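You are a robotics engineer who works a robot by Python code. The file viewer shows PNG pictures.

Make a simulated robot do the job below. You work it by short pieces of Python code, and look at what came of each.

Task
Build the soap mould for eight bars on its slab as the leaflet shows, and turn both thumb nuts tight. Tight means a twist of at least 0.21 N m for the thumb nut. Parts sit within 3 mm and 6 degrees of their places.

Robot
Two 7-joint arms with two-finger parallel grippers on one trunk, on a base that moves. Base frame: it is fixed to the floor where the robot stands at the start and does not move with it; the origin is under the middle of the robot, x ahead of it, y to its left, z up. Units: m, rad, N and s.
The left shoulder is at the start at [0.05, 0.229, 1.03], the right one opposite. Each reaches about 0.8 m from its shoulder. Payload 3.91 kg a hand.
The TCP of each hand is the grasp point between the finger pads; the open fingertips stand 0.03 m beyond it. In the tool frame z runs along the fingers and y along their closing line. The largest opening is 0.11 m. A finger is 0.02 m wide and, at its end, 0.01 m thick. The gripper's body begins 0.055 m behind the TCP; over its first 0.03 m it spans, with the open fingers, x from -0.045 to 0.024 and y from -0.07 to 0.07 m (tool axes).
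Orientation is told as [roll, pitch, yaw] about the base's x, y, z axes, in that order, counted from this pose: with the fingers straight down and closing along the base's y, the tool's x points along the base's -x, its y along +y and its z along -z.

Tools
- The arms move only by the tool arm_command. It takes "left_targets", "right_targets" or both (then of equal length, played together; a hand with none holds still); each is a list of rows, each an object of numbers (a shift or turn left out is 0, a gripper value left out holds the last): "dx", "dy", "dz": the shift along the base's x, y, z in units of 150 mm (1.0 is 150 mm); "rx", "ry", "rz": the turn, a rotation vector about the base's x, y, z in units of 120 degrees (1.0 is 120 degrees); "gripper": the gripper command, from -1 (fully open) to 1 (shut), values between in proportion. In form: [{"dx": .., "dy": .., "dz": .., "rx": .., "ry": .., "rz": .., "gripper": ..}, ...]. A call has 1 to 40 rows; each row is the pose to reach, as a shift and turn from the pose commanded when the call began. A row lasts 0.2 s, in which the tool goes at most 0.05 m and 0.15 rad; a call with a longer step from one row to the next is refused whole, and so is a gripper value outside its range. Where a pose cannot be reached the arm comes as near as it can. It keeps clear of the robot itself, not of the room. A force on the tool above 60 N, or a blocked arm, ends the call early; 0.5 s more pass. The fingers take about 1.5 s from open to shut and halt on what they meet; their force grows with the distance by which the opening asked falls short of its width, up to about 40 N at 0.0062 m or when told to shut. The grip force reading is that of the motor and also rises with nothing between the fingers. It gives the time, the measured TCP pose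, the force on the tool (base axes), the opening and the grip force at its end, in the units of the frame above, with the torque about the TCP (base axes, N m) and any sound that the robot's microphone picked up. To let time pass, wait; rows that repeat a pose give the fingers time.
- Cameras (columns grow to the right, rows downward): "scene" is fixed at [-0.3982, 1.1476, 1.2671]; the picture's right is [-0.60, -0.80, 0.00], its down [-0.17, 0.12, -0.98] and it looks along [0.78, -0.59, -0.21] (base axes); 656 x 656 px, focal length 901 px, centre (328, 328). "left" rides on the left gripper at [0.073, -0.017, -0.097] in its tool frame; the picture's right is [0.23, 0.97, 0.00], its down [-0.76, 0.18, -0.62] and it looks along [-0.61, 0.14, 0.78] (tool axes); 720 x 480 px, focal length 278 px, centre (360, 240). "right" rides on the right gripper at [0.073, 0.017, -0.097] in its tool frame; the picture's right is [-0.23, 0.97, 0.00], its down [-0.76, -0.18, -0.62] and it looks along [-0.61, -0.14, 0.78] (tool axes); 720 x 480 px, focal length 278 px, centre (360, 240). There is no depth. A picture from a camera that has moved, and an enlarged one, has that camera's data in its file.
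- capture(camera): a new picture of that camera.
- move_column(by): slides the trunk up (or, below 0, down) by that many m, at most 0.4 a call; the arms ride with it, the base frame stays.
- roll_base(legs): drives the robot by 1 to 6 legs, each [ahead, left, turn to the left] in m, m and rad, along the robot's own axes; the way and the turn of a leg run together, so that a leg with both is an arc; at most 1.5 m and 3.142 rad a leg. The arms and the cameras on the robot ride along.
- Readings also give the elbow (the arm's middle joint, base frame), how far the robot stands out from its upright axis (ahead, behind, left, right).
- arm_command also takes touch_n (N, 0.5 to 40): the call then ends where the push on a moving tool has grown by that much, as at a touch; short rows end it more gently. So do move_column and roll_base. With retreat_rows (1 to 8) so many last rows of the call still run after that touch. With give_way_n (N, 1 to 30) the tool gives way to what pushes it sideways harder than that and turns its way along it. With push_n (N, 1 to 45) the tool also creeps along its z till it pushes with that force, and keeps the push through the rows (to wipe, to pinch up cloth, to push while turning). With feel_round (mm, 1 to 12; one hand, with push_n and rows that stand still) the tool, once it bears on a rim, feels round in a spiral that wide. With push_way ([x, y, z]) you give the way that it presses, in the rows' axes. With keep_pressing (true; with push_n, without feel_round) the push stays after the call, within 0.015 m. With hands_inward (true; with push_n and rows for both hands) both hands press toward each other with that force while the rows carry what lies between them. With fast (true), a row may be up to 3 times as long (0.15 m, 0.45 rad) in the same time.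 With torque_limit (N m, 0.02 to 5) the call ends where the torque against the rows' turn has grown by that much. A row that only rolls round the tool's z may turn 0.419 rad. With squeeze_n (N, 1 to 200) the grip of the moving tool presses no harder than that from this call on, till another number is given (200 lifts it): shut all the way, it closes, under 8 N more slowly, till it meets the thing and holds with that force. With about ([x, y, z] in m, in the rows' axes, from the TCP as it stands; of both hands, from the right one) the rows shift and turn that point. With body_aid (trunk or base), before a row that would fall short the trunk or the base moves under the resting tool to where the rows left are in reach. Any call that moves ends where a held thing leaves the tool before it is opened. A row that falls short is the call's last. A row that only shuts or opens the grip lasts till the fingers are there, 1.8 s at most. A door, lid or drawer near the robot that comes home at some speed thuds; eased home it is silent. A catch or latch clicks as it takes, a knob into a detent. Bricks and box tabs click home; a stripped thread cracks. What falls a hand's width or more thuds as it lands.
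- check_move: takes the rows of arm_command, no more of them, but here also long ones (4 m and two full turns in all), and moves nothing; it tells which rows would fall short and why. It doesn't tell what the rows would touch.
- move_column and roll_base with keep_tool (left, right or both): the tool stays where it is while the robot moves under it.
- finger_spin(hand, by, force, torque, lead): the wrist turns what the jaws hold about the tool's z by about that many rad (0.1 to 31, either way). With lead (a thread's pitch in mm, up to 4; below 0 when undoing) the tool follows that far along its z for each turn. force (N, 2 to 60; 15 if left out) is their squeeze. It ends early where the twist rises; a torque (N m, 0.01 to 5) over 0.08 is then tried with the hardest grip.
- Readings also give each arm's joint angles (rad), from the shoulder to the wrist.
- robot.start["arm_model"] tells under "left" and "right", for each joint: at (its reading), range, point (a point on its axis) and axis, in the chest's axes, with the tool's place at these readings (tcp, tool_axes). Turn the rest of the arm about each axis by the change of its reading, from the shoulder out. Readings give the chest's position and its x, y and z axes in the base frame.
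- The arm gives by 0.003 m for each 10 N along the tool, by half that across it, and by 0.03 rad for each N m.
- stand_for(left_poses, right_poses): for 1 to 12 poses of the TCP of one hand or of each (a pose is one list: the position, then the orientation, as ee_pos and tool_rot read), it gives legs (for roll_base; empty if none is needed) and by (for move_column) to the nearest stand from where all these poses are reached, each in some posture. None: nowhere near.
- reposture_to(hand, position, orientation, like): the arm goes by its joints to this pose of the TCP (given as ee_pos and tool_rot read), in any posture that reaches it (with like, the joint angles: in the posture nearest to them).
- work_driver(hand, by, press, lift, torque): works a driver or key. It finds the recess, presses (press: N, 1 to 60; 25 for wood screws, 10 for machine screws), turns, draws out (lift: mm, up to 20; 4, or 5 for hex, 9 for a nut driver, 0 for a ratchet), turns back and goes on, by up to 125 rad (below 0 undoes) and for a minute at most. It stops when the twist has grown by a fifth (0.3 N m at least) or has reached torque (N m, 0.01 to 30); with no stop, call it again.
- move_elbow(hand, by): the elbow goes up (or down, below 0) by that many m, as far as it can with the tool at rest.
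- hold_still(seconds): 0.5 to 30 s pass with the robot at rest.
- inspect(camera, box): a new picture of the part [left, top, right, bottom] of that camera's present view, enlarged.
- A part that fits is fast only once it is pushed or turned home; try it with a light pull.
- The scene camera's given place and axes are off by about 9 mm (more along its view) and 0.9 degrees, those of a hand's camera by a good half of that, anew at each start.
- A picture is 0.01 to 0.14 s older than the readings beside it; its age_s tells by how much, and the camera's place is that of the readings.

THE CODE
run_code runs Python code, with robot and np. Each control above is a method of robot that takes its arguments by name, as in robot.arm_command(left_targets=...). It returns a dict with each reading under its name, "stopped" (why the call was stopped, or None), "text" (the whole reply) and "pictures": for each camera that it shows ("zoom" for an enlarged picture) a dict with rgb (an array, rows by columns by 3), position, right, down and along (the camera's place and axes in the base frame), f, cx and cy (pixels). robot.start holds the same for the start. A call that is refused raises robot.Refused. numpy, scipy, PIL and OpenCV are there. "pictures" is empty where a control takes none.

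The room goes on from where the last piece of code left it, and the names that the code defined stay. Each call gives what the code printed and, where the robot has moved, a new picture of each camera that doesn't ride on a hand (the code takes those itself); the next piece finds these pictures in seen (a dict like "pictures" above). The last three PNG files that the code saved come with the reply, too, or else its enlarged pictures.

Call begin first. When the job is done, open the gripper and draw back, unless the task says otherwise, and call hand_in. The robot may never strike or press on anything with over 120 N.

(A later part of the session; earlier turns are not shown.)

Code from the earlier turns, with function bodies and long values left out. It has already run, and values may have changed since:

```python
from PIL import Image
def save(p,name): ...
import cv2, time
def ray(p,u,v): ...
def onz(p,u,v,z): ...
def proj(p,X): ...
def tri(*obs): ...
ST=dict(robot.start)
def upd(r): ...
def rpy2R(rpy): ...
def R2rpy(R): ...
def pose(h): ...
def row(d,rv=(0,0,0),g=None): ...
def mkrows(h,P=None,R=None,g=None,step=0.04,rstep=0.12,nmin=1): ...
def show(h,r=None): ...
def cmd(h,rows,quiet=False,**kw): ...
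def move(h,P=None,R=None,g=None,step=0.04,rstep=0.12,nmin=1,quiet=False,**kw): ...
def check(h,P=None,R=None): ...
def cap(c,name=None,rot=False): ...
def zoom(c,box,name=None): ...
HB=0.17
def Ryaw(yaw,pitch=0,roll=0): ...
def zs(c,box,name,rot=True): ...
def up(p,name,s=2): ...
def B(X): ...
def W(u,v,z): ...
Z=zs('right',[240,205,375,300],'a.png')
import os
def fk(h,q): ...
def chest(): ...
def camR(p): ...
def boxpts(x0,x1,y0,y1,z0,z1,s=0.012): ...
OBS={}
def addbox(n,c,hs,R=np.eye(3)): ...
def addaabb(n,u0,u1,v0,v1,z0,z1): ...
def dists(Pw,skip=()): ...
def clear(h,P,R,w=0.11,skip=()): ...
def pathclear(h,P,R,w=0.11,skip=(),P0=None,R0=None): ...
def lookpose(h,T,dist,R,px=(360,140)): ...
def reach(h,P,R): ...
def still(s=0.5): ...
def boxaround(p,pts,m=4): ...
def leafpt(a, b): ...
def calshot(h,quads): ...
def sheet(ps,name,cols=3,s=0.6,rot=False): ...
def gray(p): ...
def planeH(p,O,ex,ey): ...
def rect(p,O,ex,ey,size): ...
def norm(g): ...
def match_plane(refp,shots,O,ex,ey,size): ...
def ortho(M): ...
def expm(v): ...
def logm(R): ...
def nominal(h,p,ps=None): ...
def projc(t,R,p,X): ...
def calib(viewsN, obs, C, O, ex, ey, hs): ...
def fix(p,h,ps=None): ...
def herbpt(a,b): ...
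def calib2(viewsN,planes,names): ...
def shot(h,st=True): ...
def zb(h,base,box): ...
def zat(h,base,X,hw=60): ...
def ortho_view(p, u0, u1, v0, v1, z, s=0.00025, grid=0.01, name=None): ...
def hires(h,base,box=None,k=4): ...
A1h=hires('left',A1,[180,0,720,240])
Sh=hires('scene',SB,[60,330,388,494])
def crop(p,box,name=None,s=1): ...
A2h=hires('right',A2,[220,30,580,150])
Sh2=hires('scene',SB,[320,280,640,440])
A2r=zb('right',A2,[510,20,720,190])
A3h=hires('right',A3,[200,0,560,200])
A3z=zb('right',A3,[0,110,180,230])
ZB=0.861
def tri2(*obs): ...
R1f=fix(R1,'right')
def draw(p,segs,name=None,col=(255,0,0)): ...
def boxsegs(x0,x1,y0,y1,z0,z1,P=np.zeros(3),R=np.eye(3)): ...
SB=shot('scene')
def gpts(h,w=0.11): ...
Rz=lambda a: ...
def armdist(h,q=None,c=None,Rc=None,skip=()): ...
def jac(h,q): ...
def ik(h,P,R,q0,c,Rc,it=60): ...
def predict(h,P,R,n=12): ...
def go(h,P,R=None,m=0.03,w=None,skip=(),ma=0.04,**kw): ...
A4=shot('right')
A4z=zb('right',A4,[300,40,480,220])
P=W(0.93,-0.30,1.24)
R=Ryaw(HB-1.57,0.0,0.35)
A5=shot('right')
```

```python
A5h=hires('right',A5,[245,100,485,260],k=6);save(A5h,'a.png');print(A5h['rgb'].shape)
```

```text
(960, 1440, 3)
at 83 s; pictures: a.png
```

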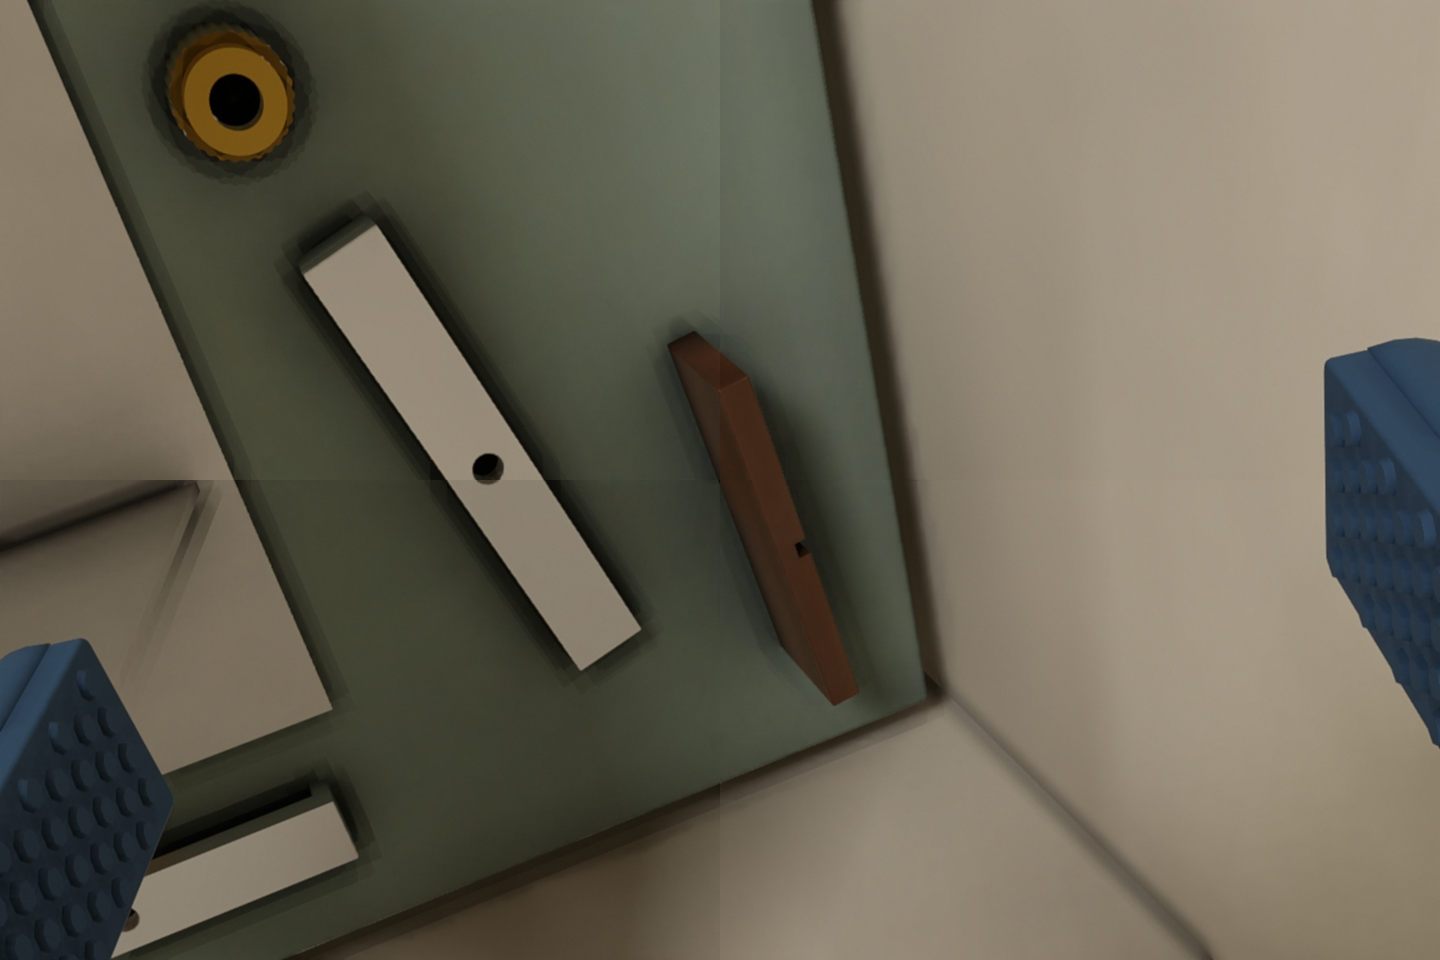

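```python
X,e=tri((A5h,127,917),(A4z,342,260));print('hole2',B(X),e)
Zf=fix(Z,'right')
X,e=tri((A5h,488,469),(Zf,720-342,480-187));print('hole1',B(X),e)
X,e=tri((A5h,720,391),(A3z,54,198));print('E2 top',B(X),e)
for n,uv,z in [('b1',(304,274),.877),('b1',(378,224),.877),('b1',(641,629),.877),('b1',(582,670),.877),('b1h',(488,469),.877),('b2',(333,802),.877),('b2',(357,856),.877),
  ('E2b',(668,346),ZB),('E2b',(695,331),ZB),('E2b',(780,645),ZB),('E2t',(720,391),.907),('E2t',(750,377),.907),('E2t',(858,692),.907),('E2t',(835,705),.907),('corner',(926,698),ZB),('redge',(300,952),ZB),('bedge',(811,0),ZB),('stand',(333,709),.864),('gold',(236,102),0.885),('rib',(197,485),0.865)]: print(n,B(onz(A5h,*uv,z)))
print('lid',B(onz(A5,279,32,0.87)),'leaftopR',B(tri((A5,272,307),(A4,470,272))[0]))
print('corner line',tri2((SB,452,100),(A5h,1210,958)),tri2((SB,452,100),(A5h,1000,745)), tri2((R1f,150,290),(A5h,1210,958)))
for uv in [(950,700),(1210,958)]: o,d=ray(A5h,*uv);print(B(o),B(d),B(d)[1]/B(d)[0])
```

```text
hole2 [ 0.803  -0.5261  0.873 ] [0.0008, 0.0008]
hole1 [ 0.9621 -0.4272  0.8745] [0.0002, 0.0002]
E2 top [ 1.0306 -0.4188  0.9013] [0.0005, 0.0005]
b1 [ 0.9315 -0.3554  0.877 ]
b1 [ 0.9549 -0.3497  0.877 ]
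b1 [ 0.9919 -0.4965  0.877 ]
b1 [ 0.9693 -0.5025  0.877 ]
b1h [ 0.9616 -0.4262  0.877 ]
b2 [ 0.8787 -0.5134  0.877 ]
b2 [ 0.8783 -0.5363  0.877 ]
E2b [ 1.0284 -0.4167  0.861 ]
E2b [ 1.0378 -0.4153  0.861 ]
E2b [ 1.0405 -0.5326  0.861 ]
E2t [ 1.0285 -0.4164  0.907 ]
E2t [ 1.0381 -0.4157  0.907 ]
E2t [ 1.05   -0.5317  0.907 ]
E2t [ 1.0414 -0.533   0.907 ]
corner [ 1.0901 -0.5783  0.861 ]
redge [ 0.8453 -0.5752  0.861 ]
bedge [ 1.094  -0.3365  0.861 ]
stand [ 0.8904 -0.4891  0.864 ]
gold [ 0.9308 -0.3087  0.885 ]
rib [ 0.8813 -0.4041  0.865 ]
lid [ 0.9661 -0.2115  0.87  ] leaftopR [ 0.826  -0.4743  1.0985]
corner line [ 1.1176 -0.6172  0.    ] [ 1.1214 -0.6224  0.    ] [ 1.1033 -0.5902  0.    ]
[ 0.9091 -0.2245  1.3453] [ 0.3007 -0.5678 -0.7663] -1.8880925991492366
[ 0.9091 -0.2245  1.3453] [ 0.3698 -0.6965 -0.615 ] -1.8831637976885447
at 83 s; pictures: none, as the robot has not moved
```

```python
src='''
from scipy.ndimage import map_coordinates
def g_slab(d):
    a,b,h,c,gw,gl,gd=[d[k] for k in('a','b','h','c','gw','gl','gd')]
    return np.array([[[-a,-b,-h],[a,b,-gd]],[[-c+gw,-gl,-gd],[c-gw,gl,0]],[[-a,-gl,-gd],[-c-gw,gl,0]],[[c+gw,-gl,-gd],[a,gl,0]],[[-a,-b,-gd],[a,-gl,0]],[[-a,gl,-gd],[a,b,0]]])
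def g_side(d):
    t,l,h,gd,p,gn,e,gw=[d[k] for k in('t','l','h','gd','p','gn','e','gw')]
    ys=[-l,-e-gw,-e+gw,-p-gn,-p+gn,-gn,gn,p-gn,p+gn,e-gw,e+gw,l]
    return np.array([[[-t,-l,0],[t-gd,l,h]]]+[[[t-gd,ys[i],0],[t,ys[i+1],h]] for i in range(0,12,2)])
def g_end(d):
    t,l,h,gd,gn=[d[k] for k in('t','l','h','gd','gn')]
    return np.array([[[-t,-l,0],[t-gd,l,h]],[[t-gd,-l,0],[t,-gn,h]],[[t-gd,gn,0],[t,l,h]]])
def g_white(d):
    t,l,h,s,p,gn=[d[k] for k in('t','l','h','s','p','gn')]
    ys=[-l,-p-gn,-p+gn,-gn,gn,p-gn,p+gn,l]
    return np.array([[[-t,-l,0],[t,l,s]]]+[[[-t,ys[i],s],[t,ys[i+1],h]] for i in range(0,8,2)])
def g_yel(d):
    t,l,h,s,gn=[d[k] for k in('t','l','h','s','gn')]
    return np.array([[[-t,-l,s],[t,l,h]],[[-t,-l,0],[t,-gn,s]],[[-t,gn,0],[t,l,s]]])
def g_bar(d):
    t,l,h,lip,li=[d[k] for k in('t','l','h','lip','li')]
    return np.array([[[-t,-l,0],[t,l,h]],[[-t,-l,-lip],[t,-li,0]],[[-t,li,-lip],[t,l,0]]])
def g_box(d): return np.array([[[-d['t'],-d['l'],0],[d['t'],d['l'],d['h']]]])
class Body:
    def __init__(s,g,d,t,R): s.g=g;s.d=d;s.t=np.array(t,float);s.R=np.array(R,float)
    def boxes(s): return s.g(s.d)
    def copy(s): return Body(s.g,s.d,s.t.copy(),s.R.copy())
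def inside(bx,X): return ((X[:,None]>bx[None,:,0])&(X[:,None]<bx[None,:,1])).all(2).any(1)
def samples(bx,step=0.003):
    out=[]
    for k,(lo,hi) in enumerate(bx):
        for ax in range(3):
            L=hi[ax]-lo[ax];n=max(1,int(L/step));o=[i for i in range(3) if i!=ax]
            for s1 in(0,1):
                for s2 in(0,1):
                    f=np.zeros((n,3));f[:,ax]=(np.arange(n)+.5)/n;f[:,o[0]]=s1;f[:,o[1]]=s2
                    X=lo+f*(hi-lo);cnt=0
                    for a in(-1,1):
                        for b in(-1,1):
                            e=np.zeros(3);e[o[0]]=a*1e-4;e[o[1]]=b*1e-4;cnt=cnt+inside(bx,X+e).astype(int)
                    for ff,c in zip(f,cnt):
                        if c==1: out.append((k,ax,*ff))
    return np.array(out)
def spos(bx,S): k=S[:,0].astype(int); return bx[k,0]+S[:,2:]*(bx[k,1]-bx[k,0])
def hidden(o,X,occ):
    hid=np.zeros(len(X),bool)
    for bx,t,R,grow in occ:
        ol=(o-t)@R;D=(X-t)@R-ol;D[np.abs(D)<1e-12]=1e-12
        for lo,hi in bx:
            a=(lo-grow-ol)/D;b=(hi+grow-ol)/D
            t0=np.minimum(a,b).max(1);t1=np.maximum(a,b).min(1)
            hid|=(t0<t1)&(t0<1-0.0005/np.linalg.norm(D,axis=1))&(t1>0)
    return hid
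def gocc(h,ps=None,w=None):
    P,R=ps if ps is not None else pose(h); w=ST[h+'_width'] if w is None else w
    bx=np.array([[[-.0105,w/2-.001,-.06],[.0105,w/2+.015,.003]],[[-.0105,-w/2-.015,-.06],[.0105,-w/2+.001,.003]],[[-.0105,w/2-.001,0],[.0105,w/2+.011,.031]],[[-.0105,-w/2-.011,0],[.0105,-w/2+.001,.031]],[[-.025,-.057,-.105],[.025,.057,-.054]],[[-.045,-.02,-.097],[-.02,.02,-.054]],[[-.037,-.037,-.25],[.037,.037,-.1]]])
    return (bx,P,R,0.0012)
def smooth(p):
    if '_sm' not in p: p['_sm']=cv2.GaussianBlur(np.log(np.asarray(p['rgb']).astype(np.float32)+25),(0,0),0.9)
    return p['_sm']
def search(p,uv,nrm,rng,thr=0.006):
    im=smooth(p);K=int(np.ceil(rng))+2;ks=np.arange(-K,K+.01,0.5);tg=np.c_[-nrm[:,1],nrm[:,0]]
    prof=0
    for a in(-3,-1.5,0,1.5,3):
        pts=(uv[:,None]+ks[None,:,None]*nrm[:,None]+a*tg[:,None]-.5).astype(np.float32)
        prof=prof+cv2.remap(im,pts[...,0],pts[...,1],cv2.INTER_LINEAR,borderMode=cv2.BORDER_REPLICATE)/5
    g=np.linalg.norm(prof[:,2:]-prof[:,:-2],axis=2)/np.sqrt(3);kk=ks[1:-1]
    pk=np.zeros_like(g,bool);pk[:,1:-1]=(g[:,1:-1]>=g[:,:-2])&(g[:,1:-1]>g[:,2:])
    sc_=np.sqrt(g)*np.exp(-.5*(kk/(rng*0.7))**2)*pk*(np.abs(kk)<=rng)
    j=np.clip(sc_.argmax(1),1,len(kk)-2);i=np.arange(len(uv))
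    den=g[i,j-1]-2*g[i,j]+g[i,j+1];den[np.abs(den)<1e-9]=-1e-9
    off=kk[j]+0.5*np.clip(.5*(g[i,j-1]-g[i,j+1])/den,-1,1)
    return off,np.where((sc_[i,j]>0)&(g[i,j]>thr),np.clip(g[i,j]/0.04,0,1),0)
def visible(p,b,S,occ):
    X=spos(b.boxes(),S)@b.R.T+b.t;D=b.R.T[S[:,1].astype(int)]
    t=np.array(p['position']);R=camR(p);uv=projc(t,R,p,X);uv2=projc(t,R,p,X+D*1e-3);tg=uv2-uv;ln=np.linalg.norm(tg,axis=1)+1e-9
    dep=(X-t)@R[:,2];Hh,Ww=p['rgb'].shape[:2]
    ok=(dep>0.02)&(uv[:,0]>6)&(uv[:,1]>6)&(uv[:,0]<Ww-6)&(uv[:,1]<Hh-6)&(ln>0.2*p['f']*1e-3/np.maximum(dep,.01))
    ok&=~hidden(t,X,occ+p.get('occ',[]))
    return ok,uv,np.c_[-tg[:,1],tg[:,0]]/ln[:,None],dep
def fit(pics,bodies,free=(),dims=(),freecam=True,rngs=(2.0,1.2,0.7,0.5),extra=(),sig=(0.004,0.03),csig=(0.0008,0.0015),quiet=False,step=0.003,dof=None):
    """free: indices of bodies whose pose is solved; dims: (dict,key) pairs; pictures that share 'vid' share a camera pose"""
    vids=sorted({p.get('vid',id(p)) for p in pics},key=str);vi=[vids.index(p.get('vid',id(p))) for p in pics]
    SS=[samples(b.boxes(),step) for b in bodies]
    b0=[(bodies[i].t.copy(),bodies[i].R.copy()) for i in free];c0=[(np.array(p['position'],float),ortho(camR(p))) for p in pics];d0=[d[k] for d,k in dims]
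    nb,nd=6*len(free),len(dims);x=np.zeros(nb+nd+6*len(vids))
    def apply(x):
        for n,i in enumerate(free): bodies[i].t=b0[n][0]+b0[n][1]@x[6*n:6*n+3];bodies[i].R=b0[n][1]@expm(x[6*n+3:6*n+6])
        for n,(d,k) in enumerate(dims): d[k]=d0[n]+x[nb+n]
        for p,v,(t,R) in zip(pics,vi,c0):
            e=x[nb+nd+6*v:nb+nd+6*v+6];R1=R@expm(e[3:]);p.update(position=t+R@e[:3],right=R1[:,0],down=R1[:,1],along=R1[:,2])
    bs=np.array([sig[0]]*3+[sig[1]]*3) if dof is None else np.array(dof,float)
    cs=[]
    for v in range(len(vids)):
        p=pics[vi.index(v)];c=p.get('csig',csig) if freecam else (1e-6,1e-6);cs+= [c[0]]*3+[c[1]]*3
    pr=np.r_[np.tile(bs,len(free)),[0.002]*nd,cs]
    for rg in rngs:
        occ=[(b.boxes(),b.t,b.R,-0.00005) for b in bodies]+list(extra);data=[]
        for ip,p in enumerate(pics):
            for ib,(b,S) in enumerate(zip(bodies,SS)):
                ok,uv,nr,dep=visible(p,b,S,occ)
                if ok.sum()<2: continue
                mmpx=np.median(dep[ok])/p['f']*1000
                off,w=search(p,uv[ok],nr[ok],max(2.0,rg/mmpx));m=w>0
                if m.sum(): data.append((ip,ib,S[ok][m],(uv[ok]+nr[ok]*off[:,None])[m],nr[ok][m],np.sqrt(w[m])/max(0.7,min(rg,1)*0.25/mmpx),mmpx))
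        def res(x):
            apply(x);bxs=[b.boxes() for b in bodies];r=[]
            for ip,ib,S,q,nr,w,_ in data:
                p=pics[ip];b=bodies[ib];r.append(((projc(p['position'],camR(p),p,spos(bxs[ib],S)@b.R.T+b.t)-q)*nr).sum(1)*w)
            return np.concatenate(r)
        for it in range(5):
            r=res(x);J=np.array([(res(x+np.eye(len(x))[i]*1e-6)-r)/1e-6 for i in range(len(x))]).T
            wt=0.2/(1+r**2)
            Hs=J.T@(J*wt[:,None])+np.diag(1/pr**2);dx=-np.linalg.solve(Hs,J.T@(wt*r)+x/pr**2);x=x+dx
            if np.abs(dx).max()<1e-5: break
        r=res(x)
    sd=np.sqrt(np.diag(np.linalg.inv(Hs)))
    if not quiet:
        print('fit n=%d inl=%.2f'%(len(r),(np.abs(r)<1.5).mean()),{i:[sum(len(d[2]) for d in data if d[1]==i and vi[d[0]]==v) for v in range(len(vids))] for i in range(len(bodies))})
        for n,i in enumerate(free): print(' body',i,'moved',np.round(x[6*n:6*n+6]*1000,1),'sd',np.round(sd[6*n:6*n+6]*1000,2))
        if dims: print(' dims',{k:(round(d[k]*1000,2),round(sd[nb+n]*1000,2)) for n,(d,k) in enumerate(dims)})
        if freecam: print(' cams',[np.round(x[nb+nd+6*v:nb+nd+6*v+6]*1000,1).tolist() for v in range(len(vids))])
    return x,sd
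def overlay(p,bodies,name=None,extra=(),cols=[(255,0,0),(0,255,255),(0,255,0),(255,0,255),(255,255,0),(0,0,255)],step=0.002,box=None,s=1):
    q=crop(p,box,s=s) if box is not None else (crop(p,[0,0,p['rgb'].shape[1],p['rgb'].shape[0]],s=s))
    im=np.ascontiguousarray(q['rgb']).copy();occ=[(b.boxes(),b.t,b.R,-0.00005) for b in bodies]+list(extra)
    for n,b in enumerate(bodies):
        ok,uv,nr,dep=visible(q,b,samples(b.boxes(),step),occ)
        for u in uv[ok]: cv2.circle(im,tuple(np.round((u-.5)*16).astype(int)),14,cols[n%len(cols)],-1,cv2.LINE_AA,4)
    if name: Image.fromarray(im).save(name)
    return im
'''
exec(src);open('/workdir/fitlib.py','w').write(src) if os.access('/workdir',os.W_OK) else None
HS=HB-0.0165
DS=dict(a=.0795,b=.155,h=.024,c=.0618,gw=.0076,gl=.1455,gd=.008)
slab=Body(g_slab,DS,W(0.6862,0.4028,0.8877),Rz(HS))
Sh['vid']='s';A1h['vid']='a';Sh['csig']=(0.002,0.001)
fit([Sh,A1h],[slab],free=[0],dims=[(DS,k) for k in DS])
print(B(slab.t),logm(slab.R))
overlay(Sh,[slab],'a.png');overlay(A1h,[slab],'b.png',box=[0,0,1600,900]);
```

```text
fit n=1543 inl=0.99 {0: [664, 879]}
 body 0 moved [ 0.3  0.  -0.1 -1.2  0.5 -0.2] sd [0.83 0.82 0.93 0.89 0.94 0.97]
 dims {'a': (np.float64(79.83), np.float64(0.15)), 'b': (np.float64(154.57), np.float64(0.29)), 'h': (np.float64(24.36), np.float64(0.07)), 'c': (np.float64(62.01), np.float64(0.12)), 'gw': (np.float64(7.59), np.float64(0.02)), 'gl': (np.float64(145.5), np.float64(0.29)), 'gd': (np.float64(8.0), np.float64(2.0))}
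 cams [[-0.0, -0.0, -0.0, -0.1, -0.1, 0.1], [-0.4, -0.0, -0.0, -0.0, -0.1, -0.0]]
[0.6865 0.4028 0.8876] [-0.0013  0.0004  0.1533]
at 83 s; pictures: a.png, b.png
```

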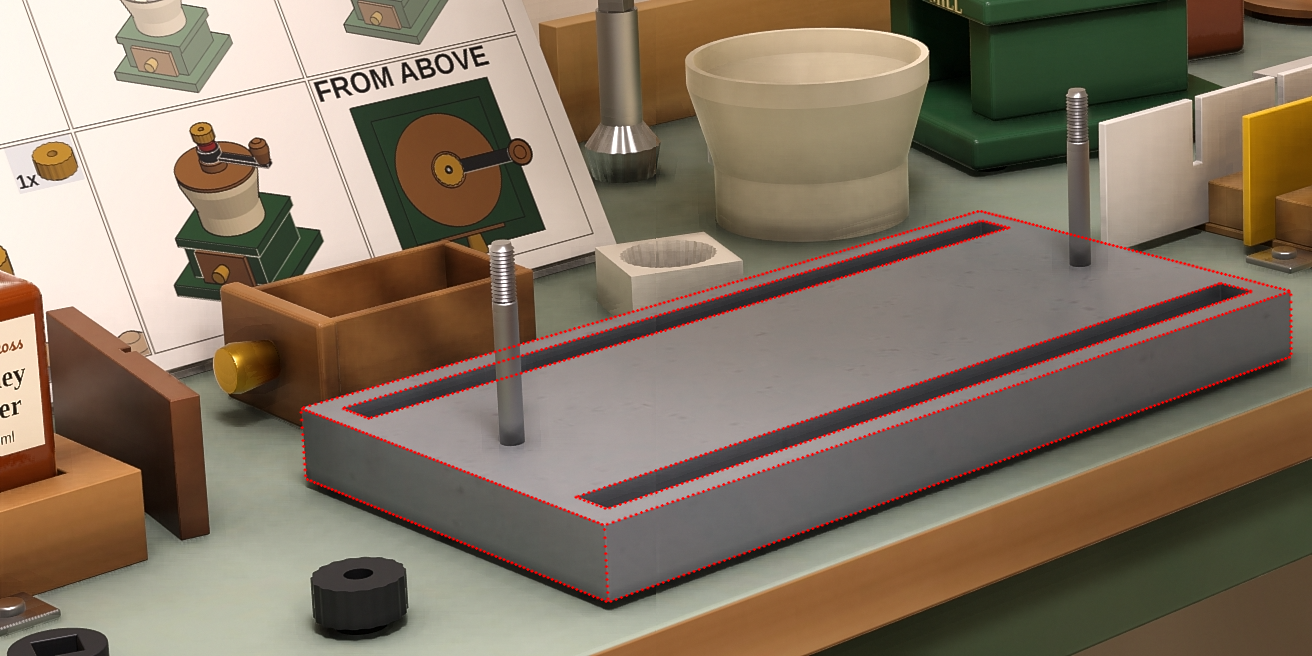

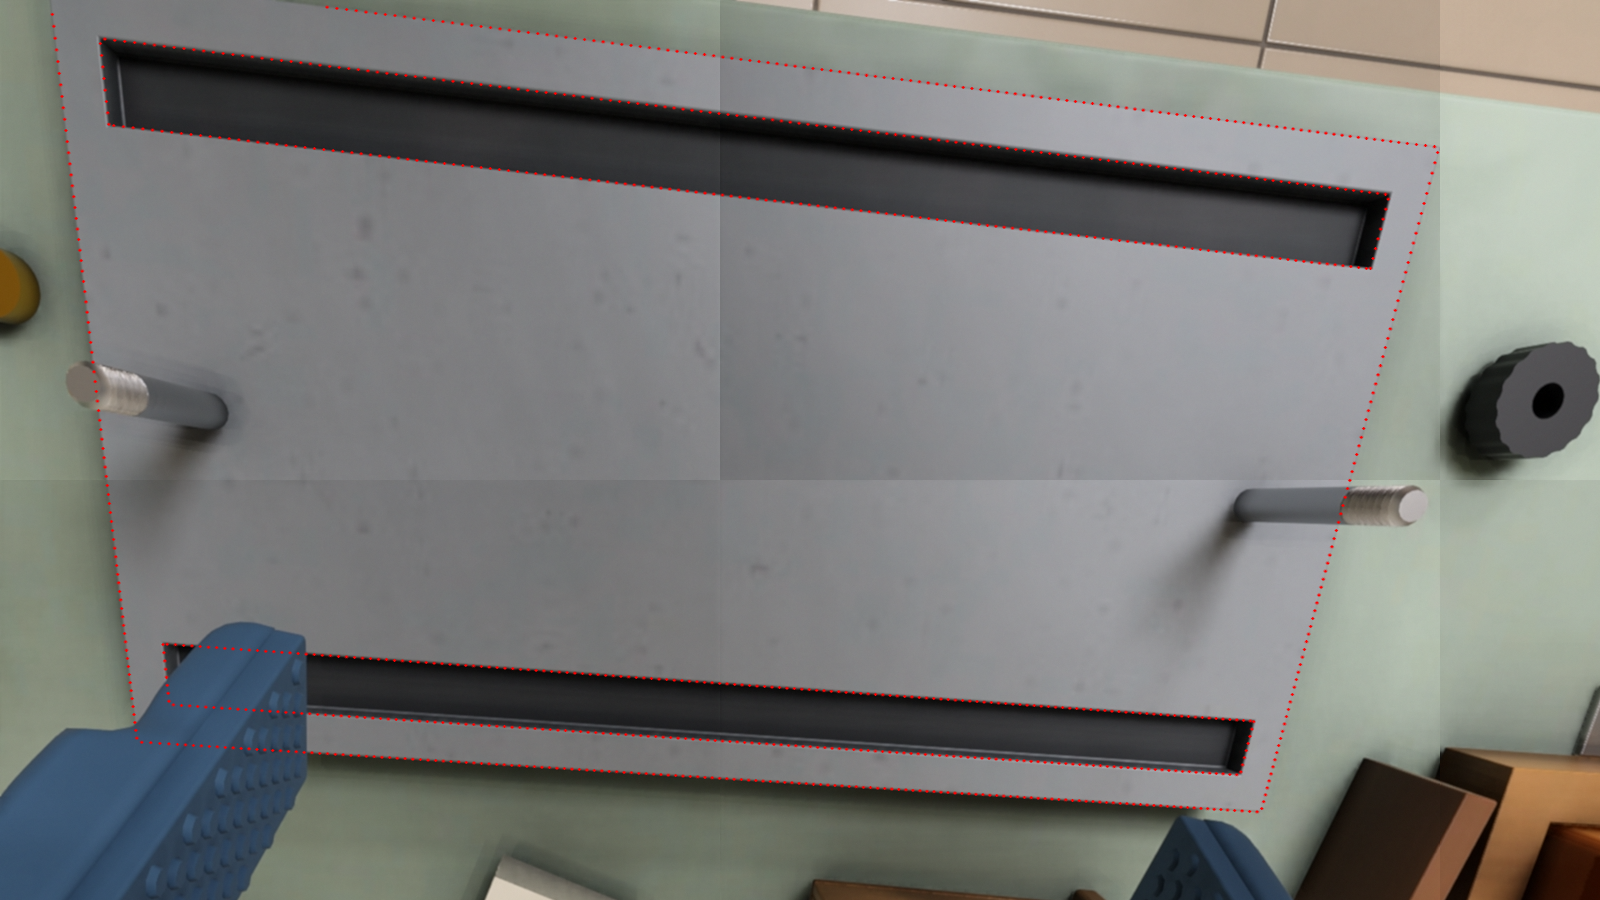

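```python
slab.R=Rz(logm(slab.R)[2]);HS=logm(slab.R)[2]
DI=dict(t=.0068,l=.1443,h=.054,gd=.005,p=.050,gn=.0027,e=.105,gw=.0058)
S1=Body(g_side,DI,W(0.6358,-0.1858,ZB),Rz(HB-0.031+np.pi))
Sh2['vid']='s';A2h['vid']='a';A2r['vid']='a';Sh2['csig']=(0.001,0.0007)
fit([Sh2,A2h],[S1],free=[0],dims=[(DI,k) for k in DI],dof=[.003,.003,.003,.001,.001,.01])
print(B(S1.t),logm(S1.R))
S2=Body(g_side,DI,W(1.0512,0.0804,ZB),Rz(HB-0.049))
fit([A3h],[S2],free=[0],dof=[.003,.003,.0005,.001,.001,.01]);print(B(S2.t),logm(S2.R))
DY=dict(t=.002,l=.059,h=.052,s=.027,gn=.0025);DW=dict(t=.002,l=.104,h=.052,s=.026,p=.05,gn=.0025)
for n,uv in dict(y1=(349,348),y2=(276,332),y3=(207,316),w=(63,323)).items(): print(n,B(onz(Sh2,*uv,0.9163)))
overlay(Sh2,[S1],'a.png');overlay(A2h,[S1],'b.png');
```

```text
fit n=926 inl=0.97 {0: [396, 530]}
 body 0 moved [-0.2  0.1 -0.7  0.6 -0.2  1.3] sd [0.77 0.84 0.86 0.72 0.85 1.18]
 dims {'t': (np.float64(6.91), np.float64(0.03)), 'l': (np.float64(144.51), np.float64(0.29)), 'h': (np.float64(54.67), np.float64(0.11)), 'gd': (np.float64(4.86), np.float64(0.1)), 'p': (np.float64(49.98), np.float64(0.15)), 'gn': (np.float64(2.63), np.float64(0.1)), 'e': (np.float64(104.95), np.float64(0.24)), 'gw': (np.float64(5.57), np.float64(0.13))}
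 cams [[-0.1, -0.2, 0.0, -0.3, 0.2, -0.4], [-0.3, -0.3, 0.0, -0.0, -0.2, 0.2]]
[ 0.636  -0.1859  0.8603] [-0.0002 -0.001  -3.0013]
fit n=351 inl=0.99 {0: [351]}
 body 0 moved [-0.2 -0.  -0.5 -0.1 -1.3 -0.6] sd [0.9  0.96 0.43 0.94 0.9  1.67]
 cams [[0.0, 0.9, -0.8, 2.1, 0.1, 0.2]]
[1.051  0.0804 0.8605] [-0.0001 -0.0013  0.1204]
y1 [0.6346 0.1556 0.9163]
y2 [0.6712 0.1549 0.9163]
y3 [0.708  0.1531 0.9163]
w [0.7442 0.1972 0.9163]
at 83 s; pictures: a.png, b.png
```

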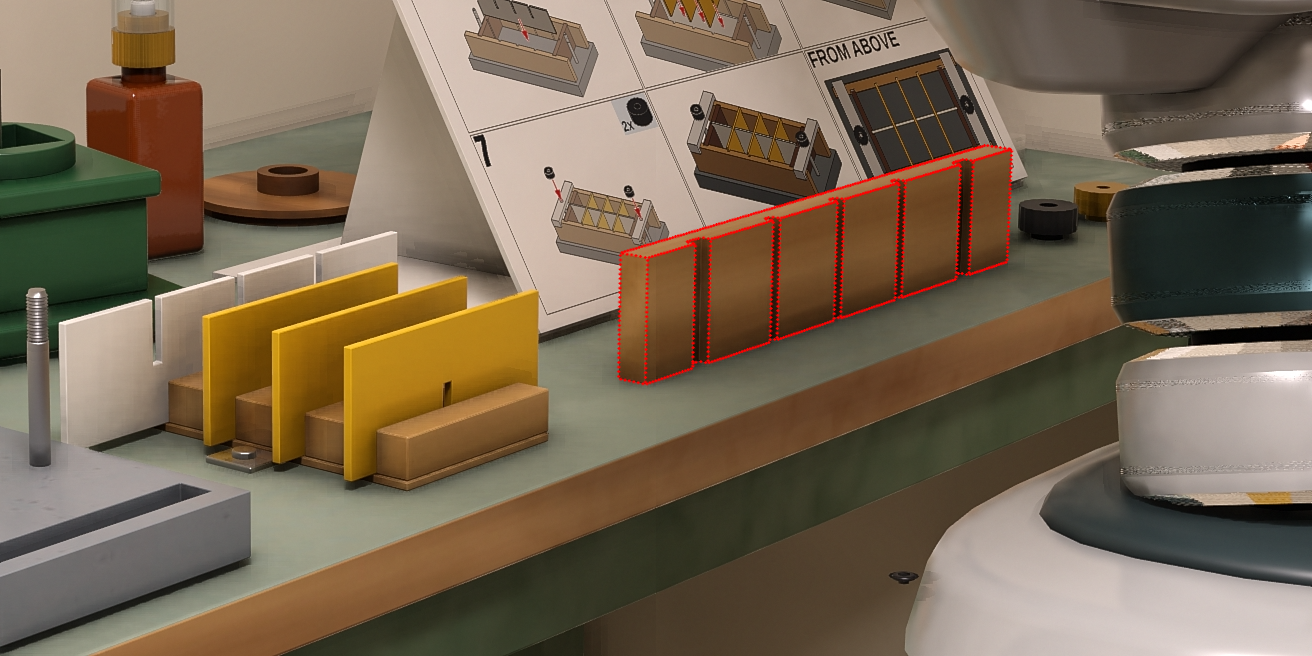

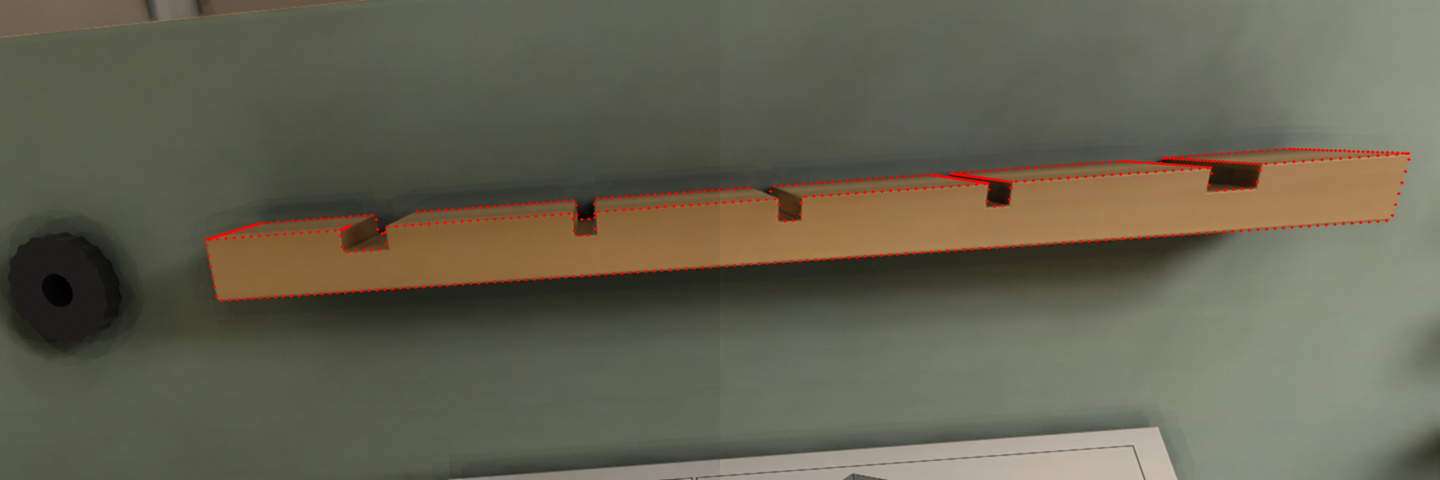

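```python
ZB=0.8603
def gw(w): return 1-w/0.055
y1=logm(S1.R)[2]+np.pi
RG=Ryaw(y1-np.pi/2)
go('right',W(0.66,-0.2,1.22),RG,g=gw(0.04))
PG=S1.t+[0,0,0.053]
go('right',PG+[0,0,0.06],RG,m=0.02)
a=shot('right');a['occ']=[gocc('right')];ah=hires('right',a,[180,0,540,240]);
s=shot('scene');sh=zat('scene',s,PG+[0,0,0.02],82)
fit([ah],[S1],free=[0],freecam=False);print(B(S1.t),logm(S1.R))
overlay(ah,[S1],'a.png');save(sh,'b.png')
```

```text
right t=84.7 p [ 0.6851 -0.0852  1.2189] rpy [ 0.003 -0.002 -1.43 ] F [-0.2, 0.4, 0.7] T [0.03, 0.02, -0.03] w 0.0398 gf 0.0 stop: None
   B [ 0.6608 -0.1999  1.2189] arm (0.16, 'elbow', 'rwall') q [2.334, 1.271, -1.854, 1.901, -1.211, 1.918, -0.89]
right t=86.6 p [ 0.6598 -0.0767  0.9711] rpy [ 0.001  0.002 -1.429] F [-0.5, 0.8, -0.4] T [-0.02, 0.04, 0.02] w 0.0398 gf 0.1 stop: None
   B [ 0.6373 -0.1872  0.9711] arm (0.147, 'elbow', 'rwall') q [1.892, 1.41, -2.149, 2.157, -1.672, 1.325, -0.806]
fit n=168 inl=0.89 {0: [168]}
 body 0 moved [ 0.6  1.4 -2.8 -3.7  6.   0.9] sd [0.06 0.33 0.68 7.4  1.16 0.9 ]
[ 0.6354 -0.1873  0.8574] [ 0.0085  0.0052 -3.0004]
at 87 s; pictures: scene, a.png, b.png
```

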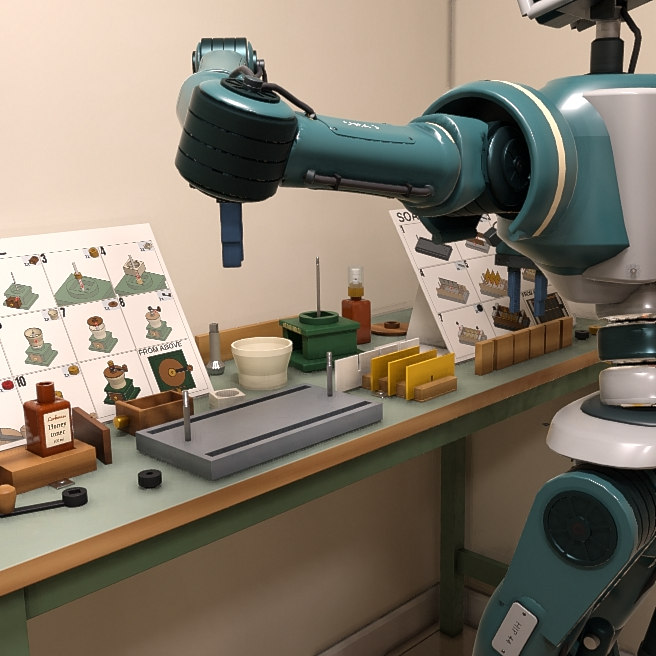

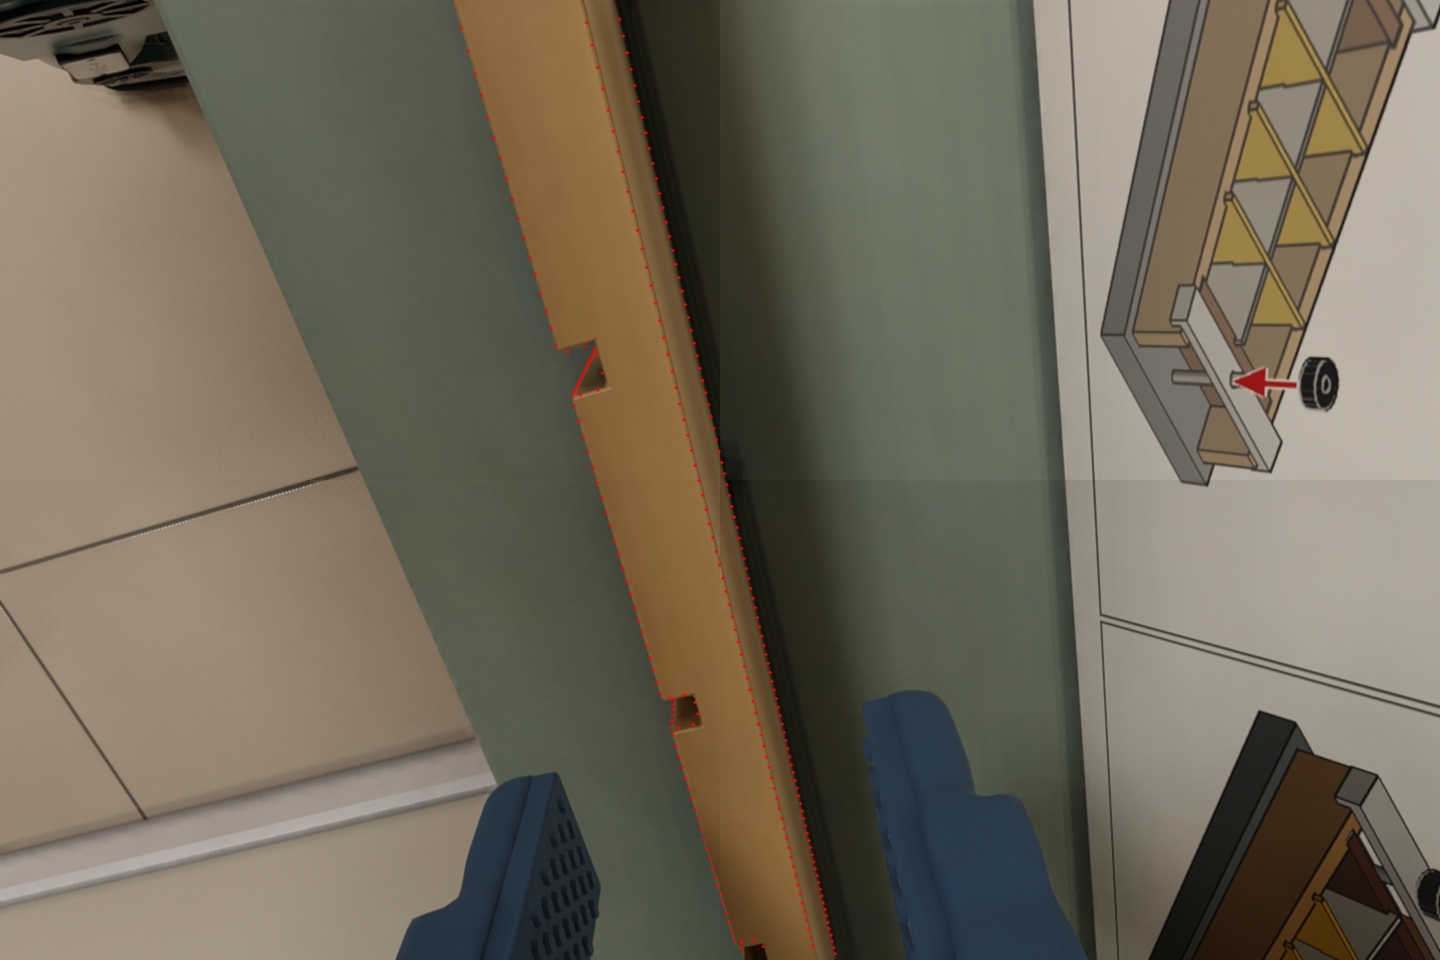

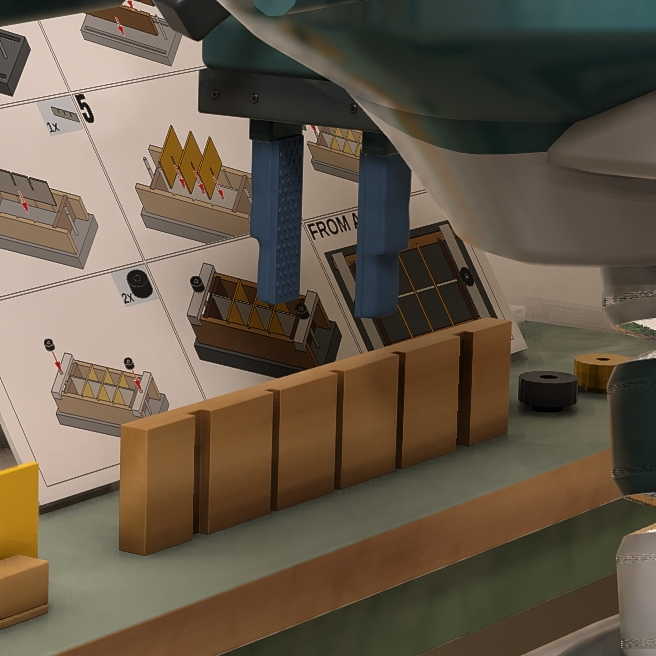

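```python
S1.t=W(0.6357,-0.1862,ZB);S1.R=Rz(-3.0008)
PG=S1.t+[0,0,0.053]
move('right',PG,RG,step=0.02,touch_n=8)
def grip(h,g,n=1,**kw): return cmd(h,[row([0,0,0],g=g)]*n,**kw)
grip('right',1,n=2)
still();show('right')
P,R=pose('right');INH=(R.T@(S1.t-P),R.T@S1.R);print(INH)
def rel(h,d=(0,0,0),rv=(0,0,0),step=0.02,rstep=0.1,g=None,**kw):
    d=np.array(d,float);rv=np.array(rv,float);n=max(1,int(np.ceil(np.linalg.norm(d)/step)),int(np.ceil(np.linalg.norm(rv)/rstep)))
    return cmd(h,[row(d*(i+1)/n,rv*(i+1)/n,g) for i in range(n)],**kw)
rel('right',[0,0,0.02],step=0.005)
still();show('right')
s=shot('scene');sh=zat('scene',s,PG+[0,0,0.02],82);save(sh,'b.png')
```

```text
right t=89.8 p [ 0.6547 -0.0744  0.9127] rpy [ 0.001  0.002 -1.431] F [-0.3, -0.2, 0.1] T [-0.01, 0.01, 0.01] w 0.0398 gf 0.0 stop: None
right t=90.8 p [ 0.6547 -0.0744  0.9126] rpy [-0.001  0.002 -1.44 ] F [-0.3, 0.1, 0.3] T [0.15, 0.01, 0.04] w 0.0138 gf 39.5 stop: None
right t=91.3 p [ 0.6547 -0.0744  0.9126] rpy [-0.001  0.002 -1.44 ] F [-0.8, 0.8, -0.5] T [0.09, 0.02, 0.02] w 0.0138 gf 40.3 stop: None
(array([-0.0021,  0.0032,  0.0523]), array([[-0.01  , -0.9999,  0.002 ],
       [-0.9999,  0.01  , -0.001 ],
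       [ 0.001 , -0.002 , -1.    ]]))
right t=92.4 p [ 0.6549 -0.0752  0.9313] rpy [-0.001  0.002 -1.439] F [0.6, -0.3, -1.4] T [-0.01, -0.05, 0.01] w 0.0138 gf 40.2 stop: None
right t=92.9 p [ 0.655  -0.0751  0.931 ] rpy [-0.001  0.002 -1.44 ] F [0.0, -0.2, -0.9] T [-0.01, 0.04, -0.01] w 0.0138 gf 40.1 stop: None
at 93 s; pictures: scene, b.png
```

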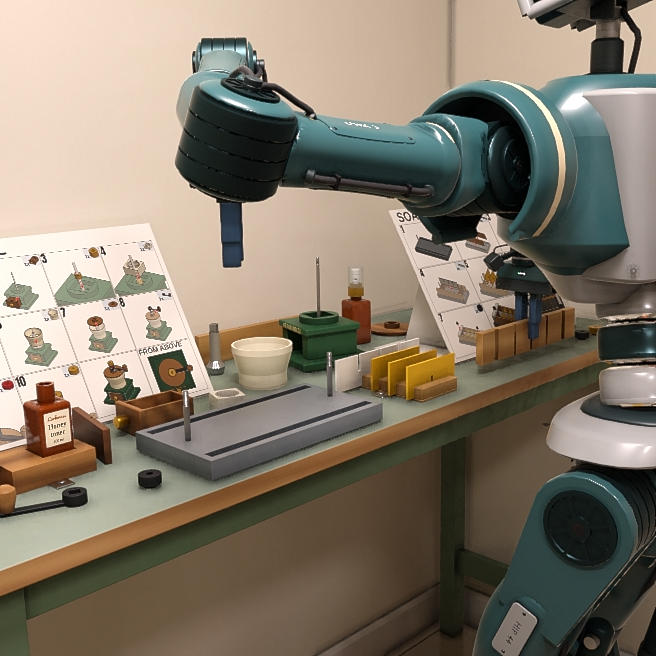

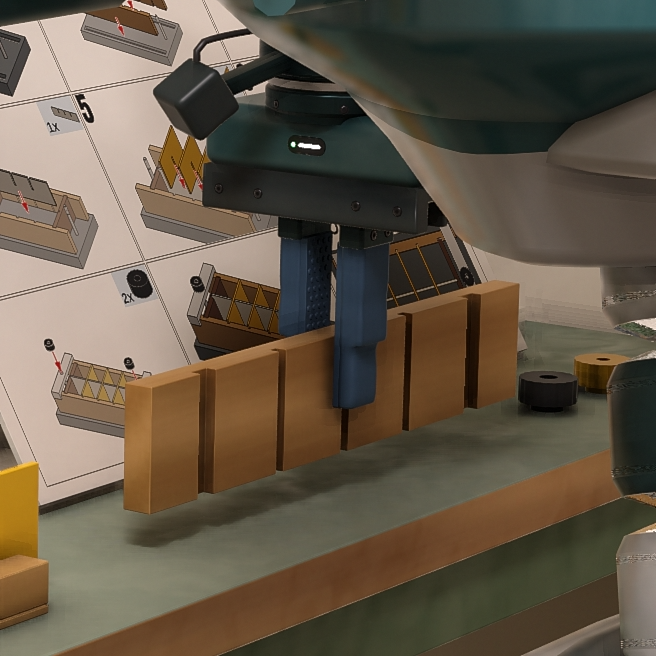

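```python
OBS.pop('S1')
go('right',W(0.64,-0.15,1.06))
go('left',W(0.55,0.55,1.17),Ryaw(HB+0.3,0))
r=upd(robot.roll_base(legs=[[0.0,0.22,0.0]])); still(); print(B(ST['robot x, y, heading']),ST['robot x, y, heading'],r['stopped'])
INH=(np.array([-0.0021,0,0.0523]),np.array([[0,-1.,0],[-1,0,0],[0,0,-1]]))
def SF(x,y,z): return slab.t+slab.R@np.array([x,y,z])
def toolfor(t,R,inh):
    Rt=R@inh[1].T; return t-Rt@inh[0],Rt
def held(h,b,inh):
    P,R=pose(h); b.t=P+R@inh[0]; b.R=R@inh[1]
TR=slab.R@Rz(np.pi)
P,R=toolfor(SF(0.062,0,0.11),TR,INH)
go('right',P,R)
P,R=toolfor(SF(0.062,0,0.012),TR,INH)
go('right',P,R,m=0.01,step=0.02)
```

```text
right t=94.2 p [ 0.656  -0.0446  1.0619] rpy [-0.001  0.002 -1.439] F [-0.3, 0.4, -2.1] T [-0.01, 0.01, -0.02] w 0.0138 gf 39.5 stop: None
   B [ 0.639  -0.1549  1.0619] arm (0.152, 'elbow', 'rwall') q [1.977, 1.353, -1.922, 2.213, -1.473, 1.557, -0.698]
left t=96.7 p [0.4474 0.6352 1.1681] rpy [0.    0.007 0.468] F [-0.2, -0.9, 0.0] T [-0.03, -0.02, 0.0] w 0.0383 gf 0.1 stop: None
   B [0.5484 0.5504 1.1681] arm (0.335, 'wrist', 'toner') q [0.749, 2.014, -0.419, 2.3, -1.077, 1.63, -2.342]
[0.2982 0.383  0.159 ] [0.2291, 0.4279, 0.159] None
right t=101.8 p [0.6713 0.5265 1.0497] rpy [-0.004 -0.004 -1.415] F [0.2, 0.5, -1.8] T [-0.02, 0.04, 0.02] w 0.0138 gf 39.7 stop: None
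   B [0.7507 0.4053 1.0497] arm (0.249, 'elbow', 'soapleaf') q [1.782, 0.138, -1.794, 1.482, -1.34, 1.405, -0.265]
right t=104.0 p [0.6694 0.5237 0.9534] rpy [ 0.004  0.003 -1.418] F [0.8, 0.3, -0.6] T [0.0, -0.03, -0.02] w 0.0138 gf 40.4 stop: None
   B [0.7484 0.4029 0.9534] arm (0.18, 'fore', 'studR') q [1.621, 0.12, -1.901, 1.468, -1.487, 1.25, -0.239]
at 104 s; pictures: scene
```

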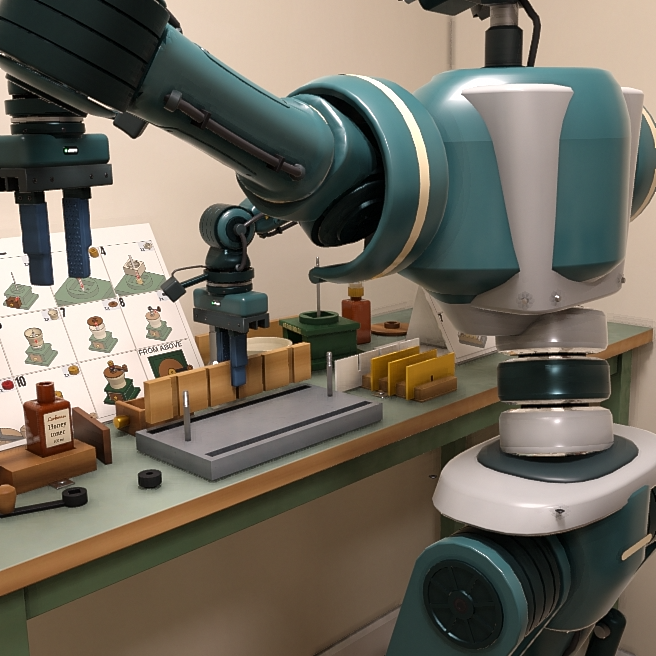

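```python
SCAM={k:np.array(Sh[k]) for k in('position','right','down','along')}
def sshot(box=(125,320,400,490),k=4):
    s=cap('scene');s.update(SCAM);q=hires('scene',s,list(box),k=k);q['vid']='s';q['csig']=(0.0003,0.0003)
    q['occ']=[gocc('left'),gocc('right')];return q
def hshot(h,box=(180,0,540,240),k=4,st=True):
    a=shot(h,st);q=hires(h,a,list(box),k=k);q['vid']=h;q['occ']=[gocc('left'),gocc('right')];return q
def studocc():
    return [(np.array([[[-.004,y-.004,0],[.004,y+.004,.066]] for y in(-.129,.129)]),slab.t,slab.R,0.001)]
def inslab(b,R0=np.eye(3)):
    t=slab.R.T@(b.t-slab.t);rv=logm(slab.R.T@b.R@R0.T);return t,rv
def report(b,R0):
    t,rv=inslab(b,R0);print('in slab: t(mm)',np.round(t*1000,2),'rv(mrad)',np.round(rv*1000,1));return t,rv
a=hshot('right');s=sshot();held('right',S1,INH);report(S1,Rz(np.pi))
fit([s,a],[slab,S1],free=[1],extra=studocc(),rngs=(3,2,1.2,.7,.5));report(S1,Rz(np.pi))
overlay(s,[slab,S1],'a.png',extra=studocc());overlay(a,[slab,S1],'b.png',extra=studocc());
```

```text
in slab: t(mm) [62.09 -0.83 13.64] rv(mrad) [ 3.  -4.  -0.5]
fit n=1540 inl=0.96 {0: [119, 864], 1: [86, 471]}
 body 1 moved [-0.2 -1.3 -0.1  1.6  3.   2.7] sd [0.08 0.12 0.06 0.52 1.74 0.71]
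 cams [[-0.5, -0.4, -0.7, 0.7, -0.3, 0.0], [-0.0, -0.3, 0.2, -0.3, 0.2, 0.5]]
in slab: t(mm) [62.3   0.44 13.58] rv(mrad) [ 1.4 -7.   2.3]
at 104 s; pictures: scene, a.png, b.png
```

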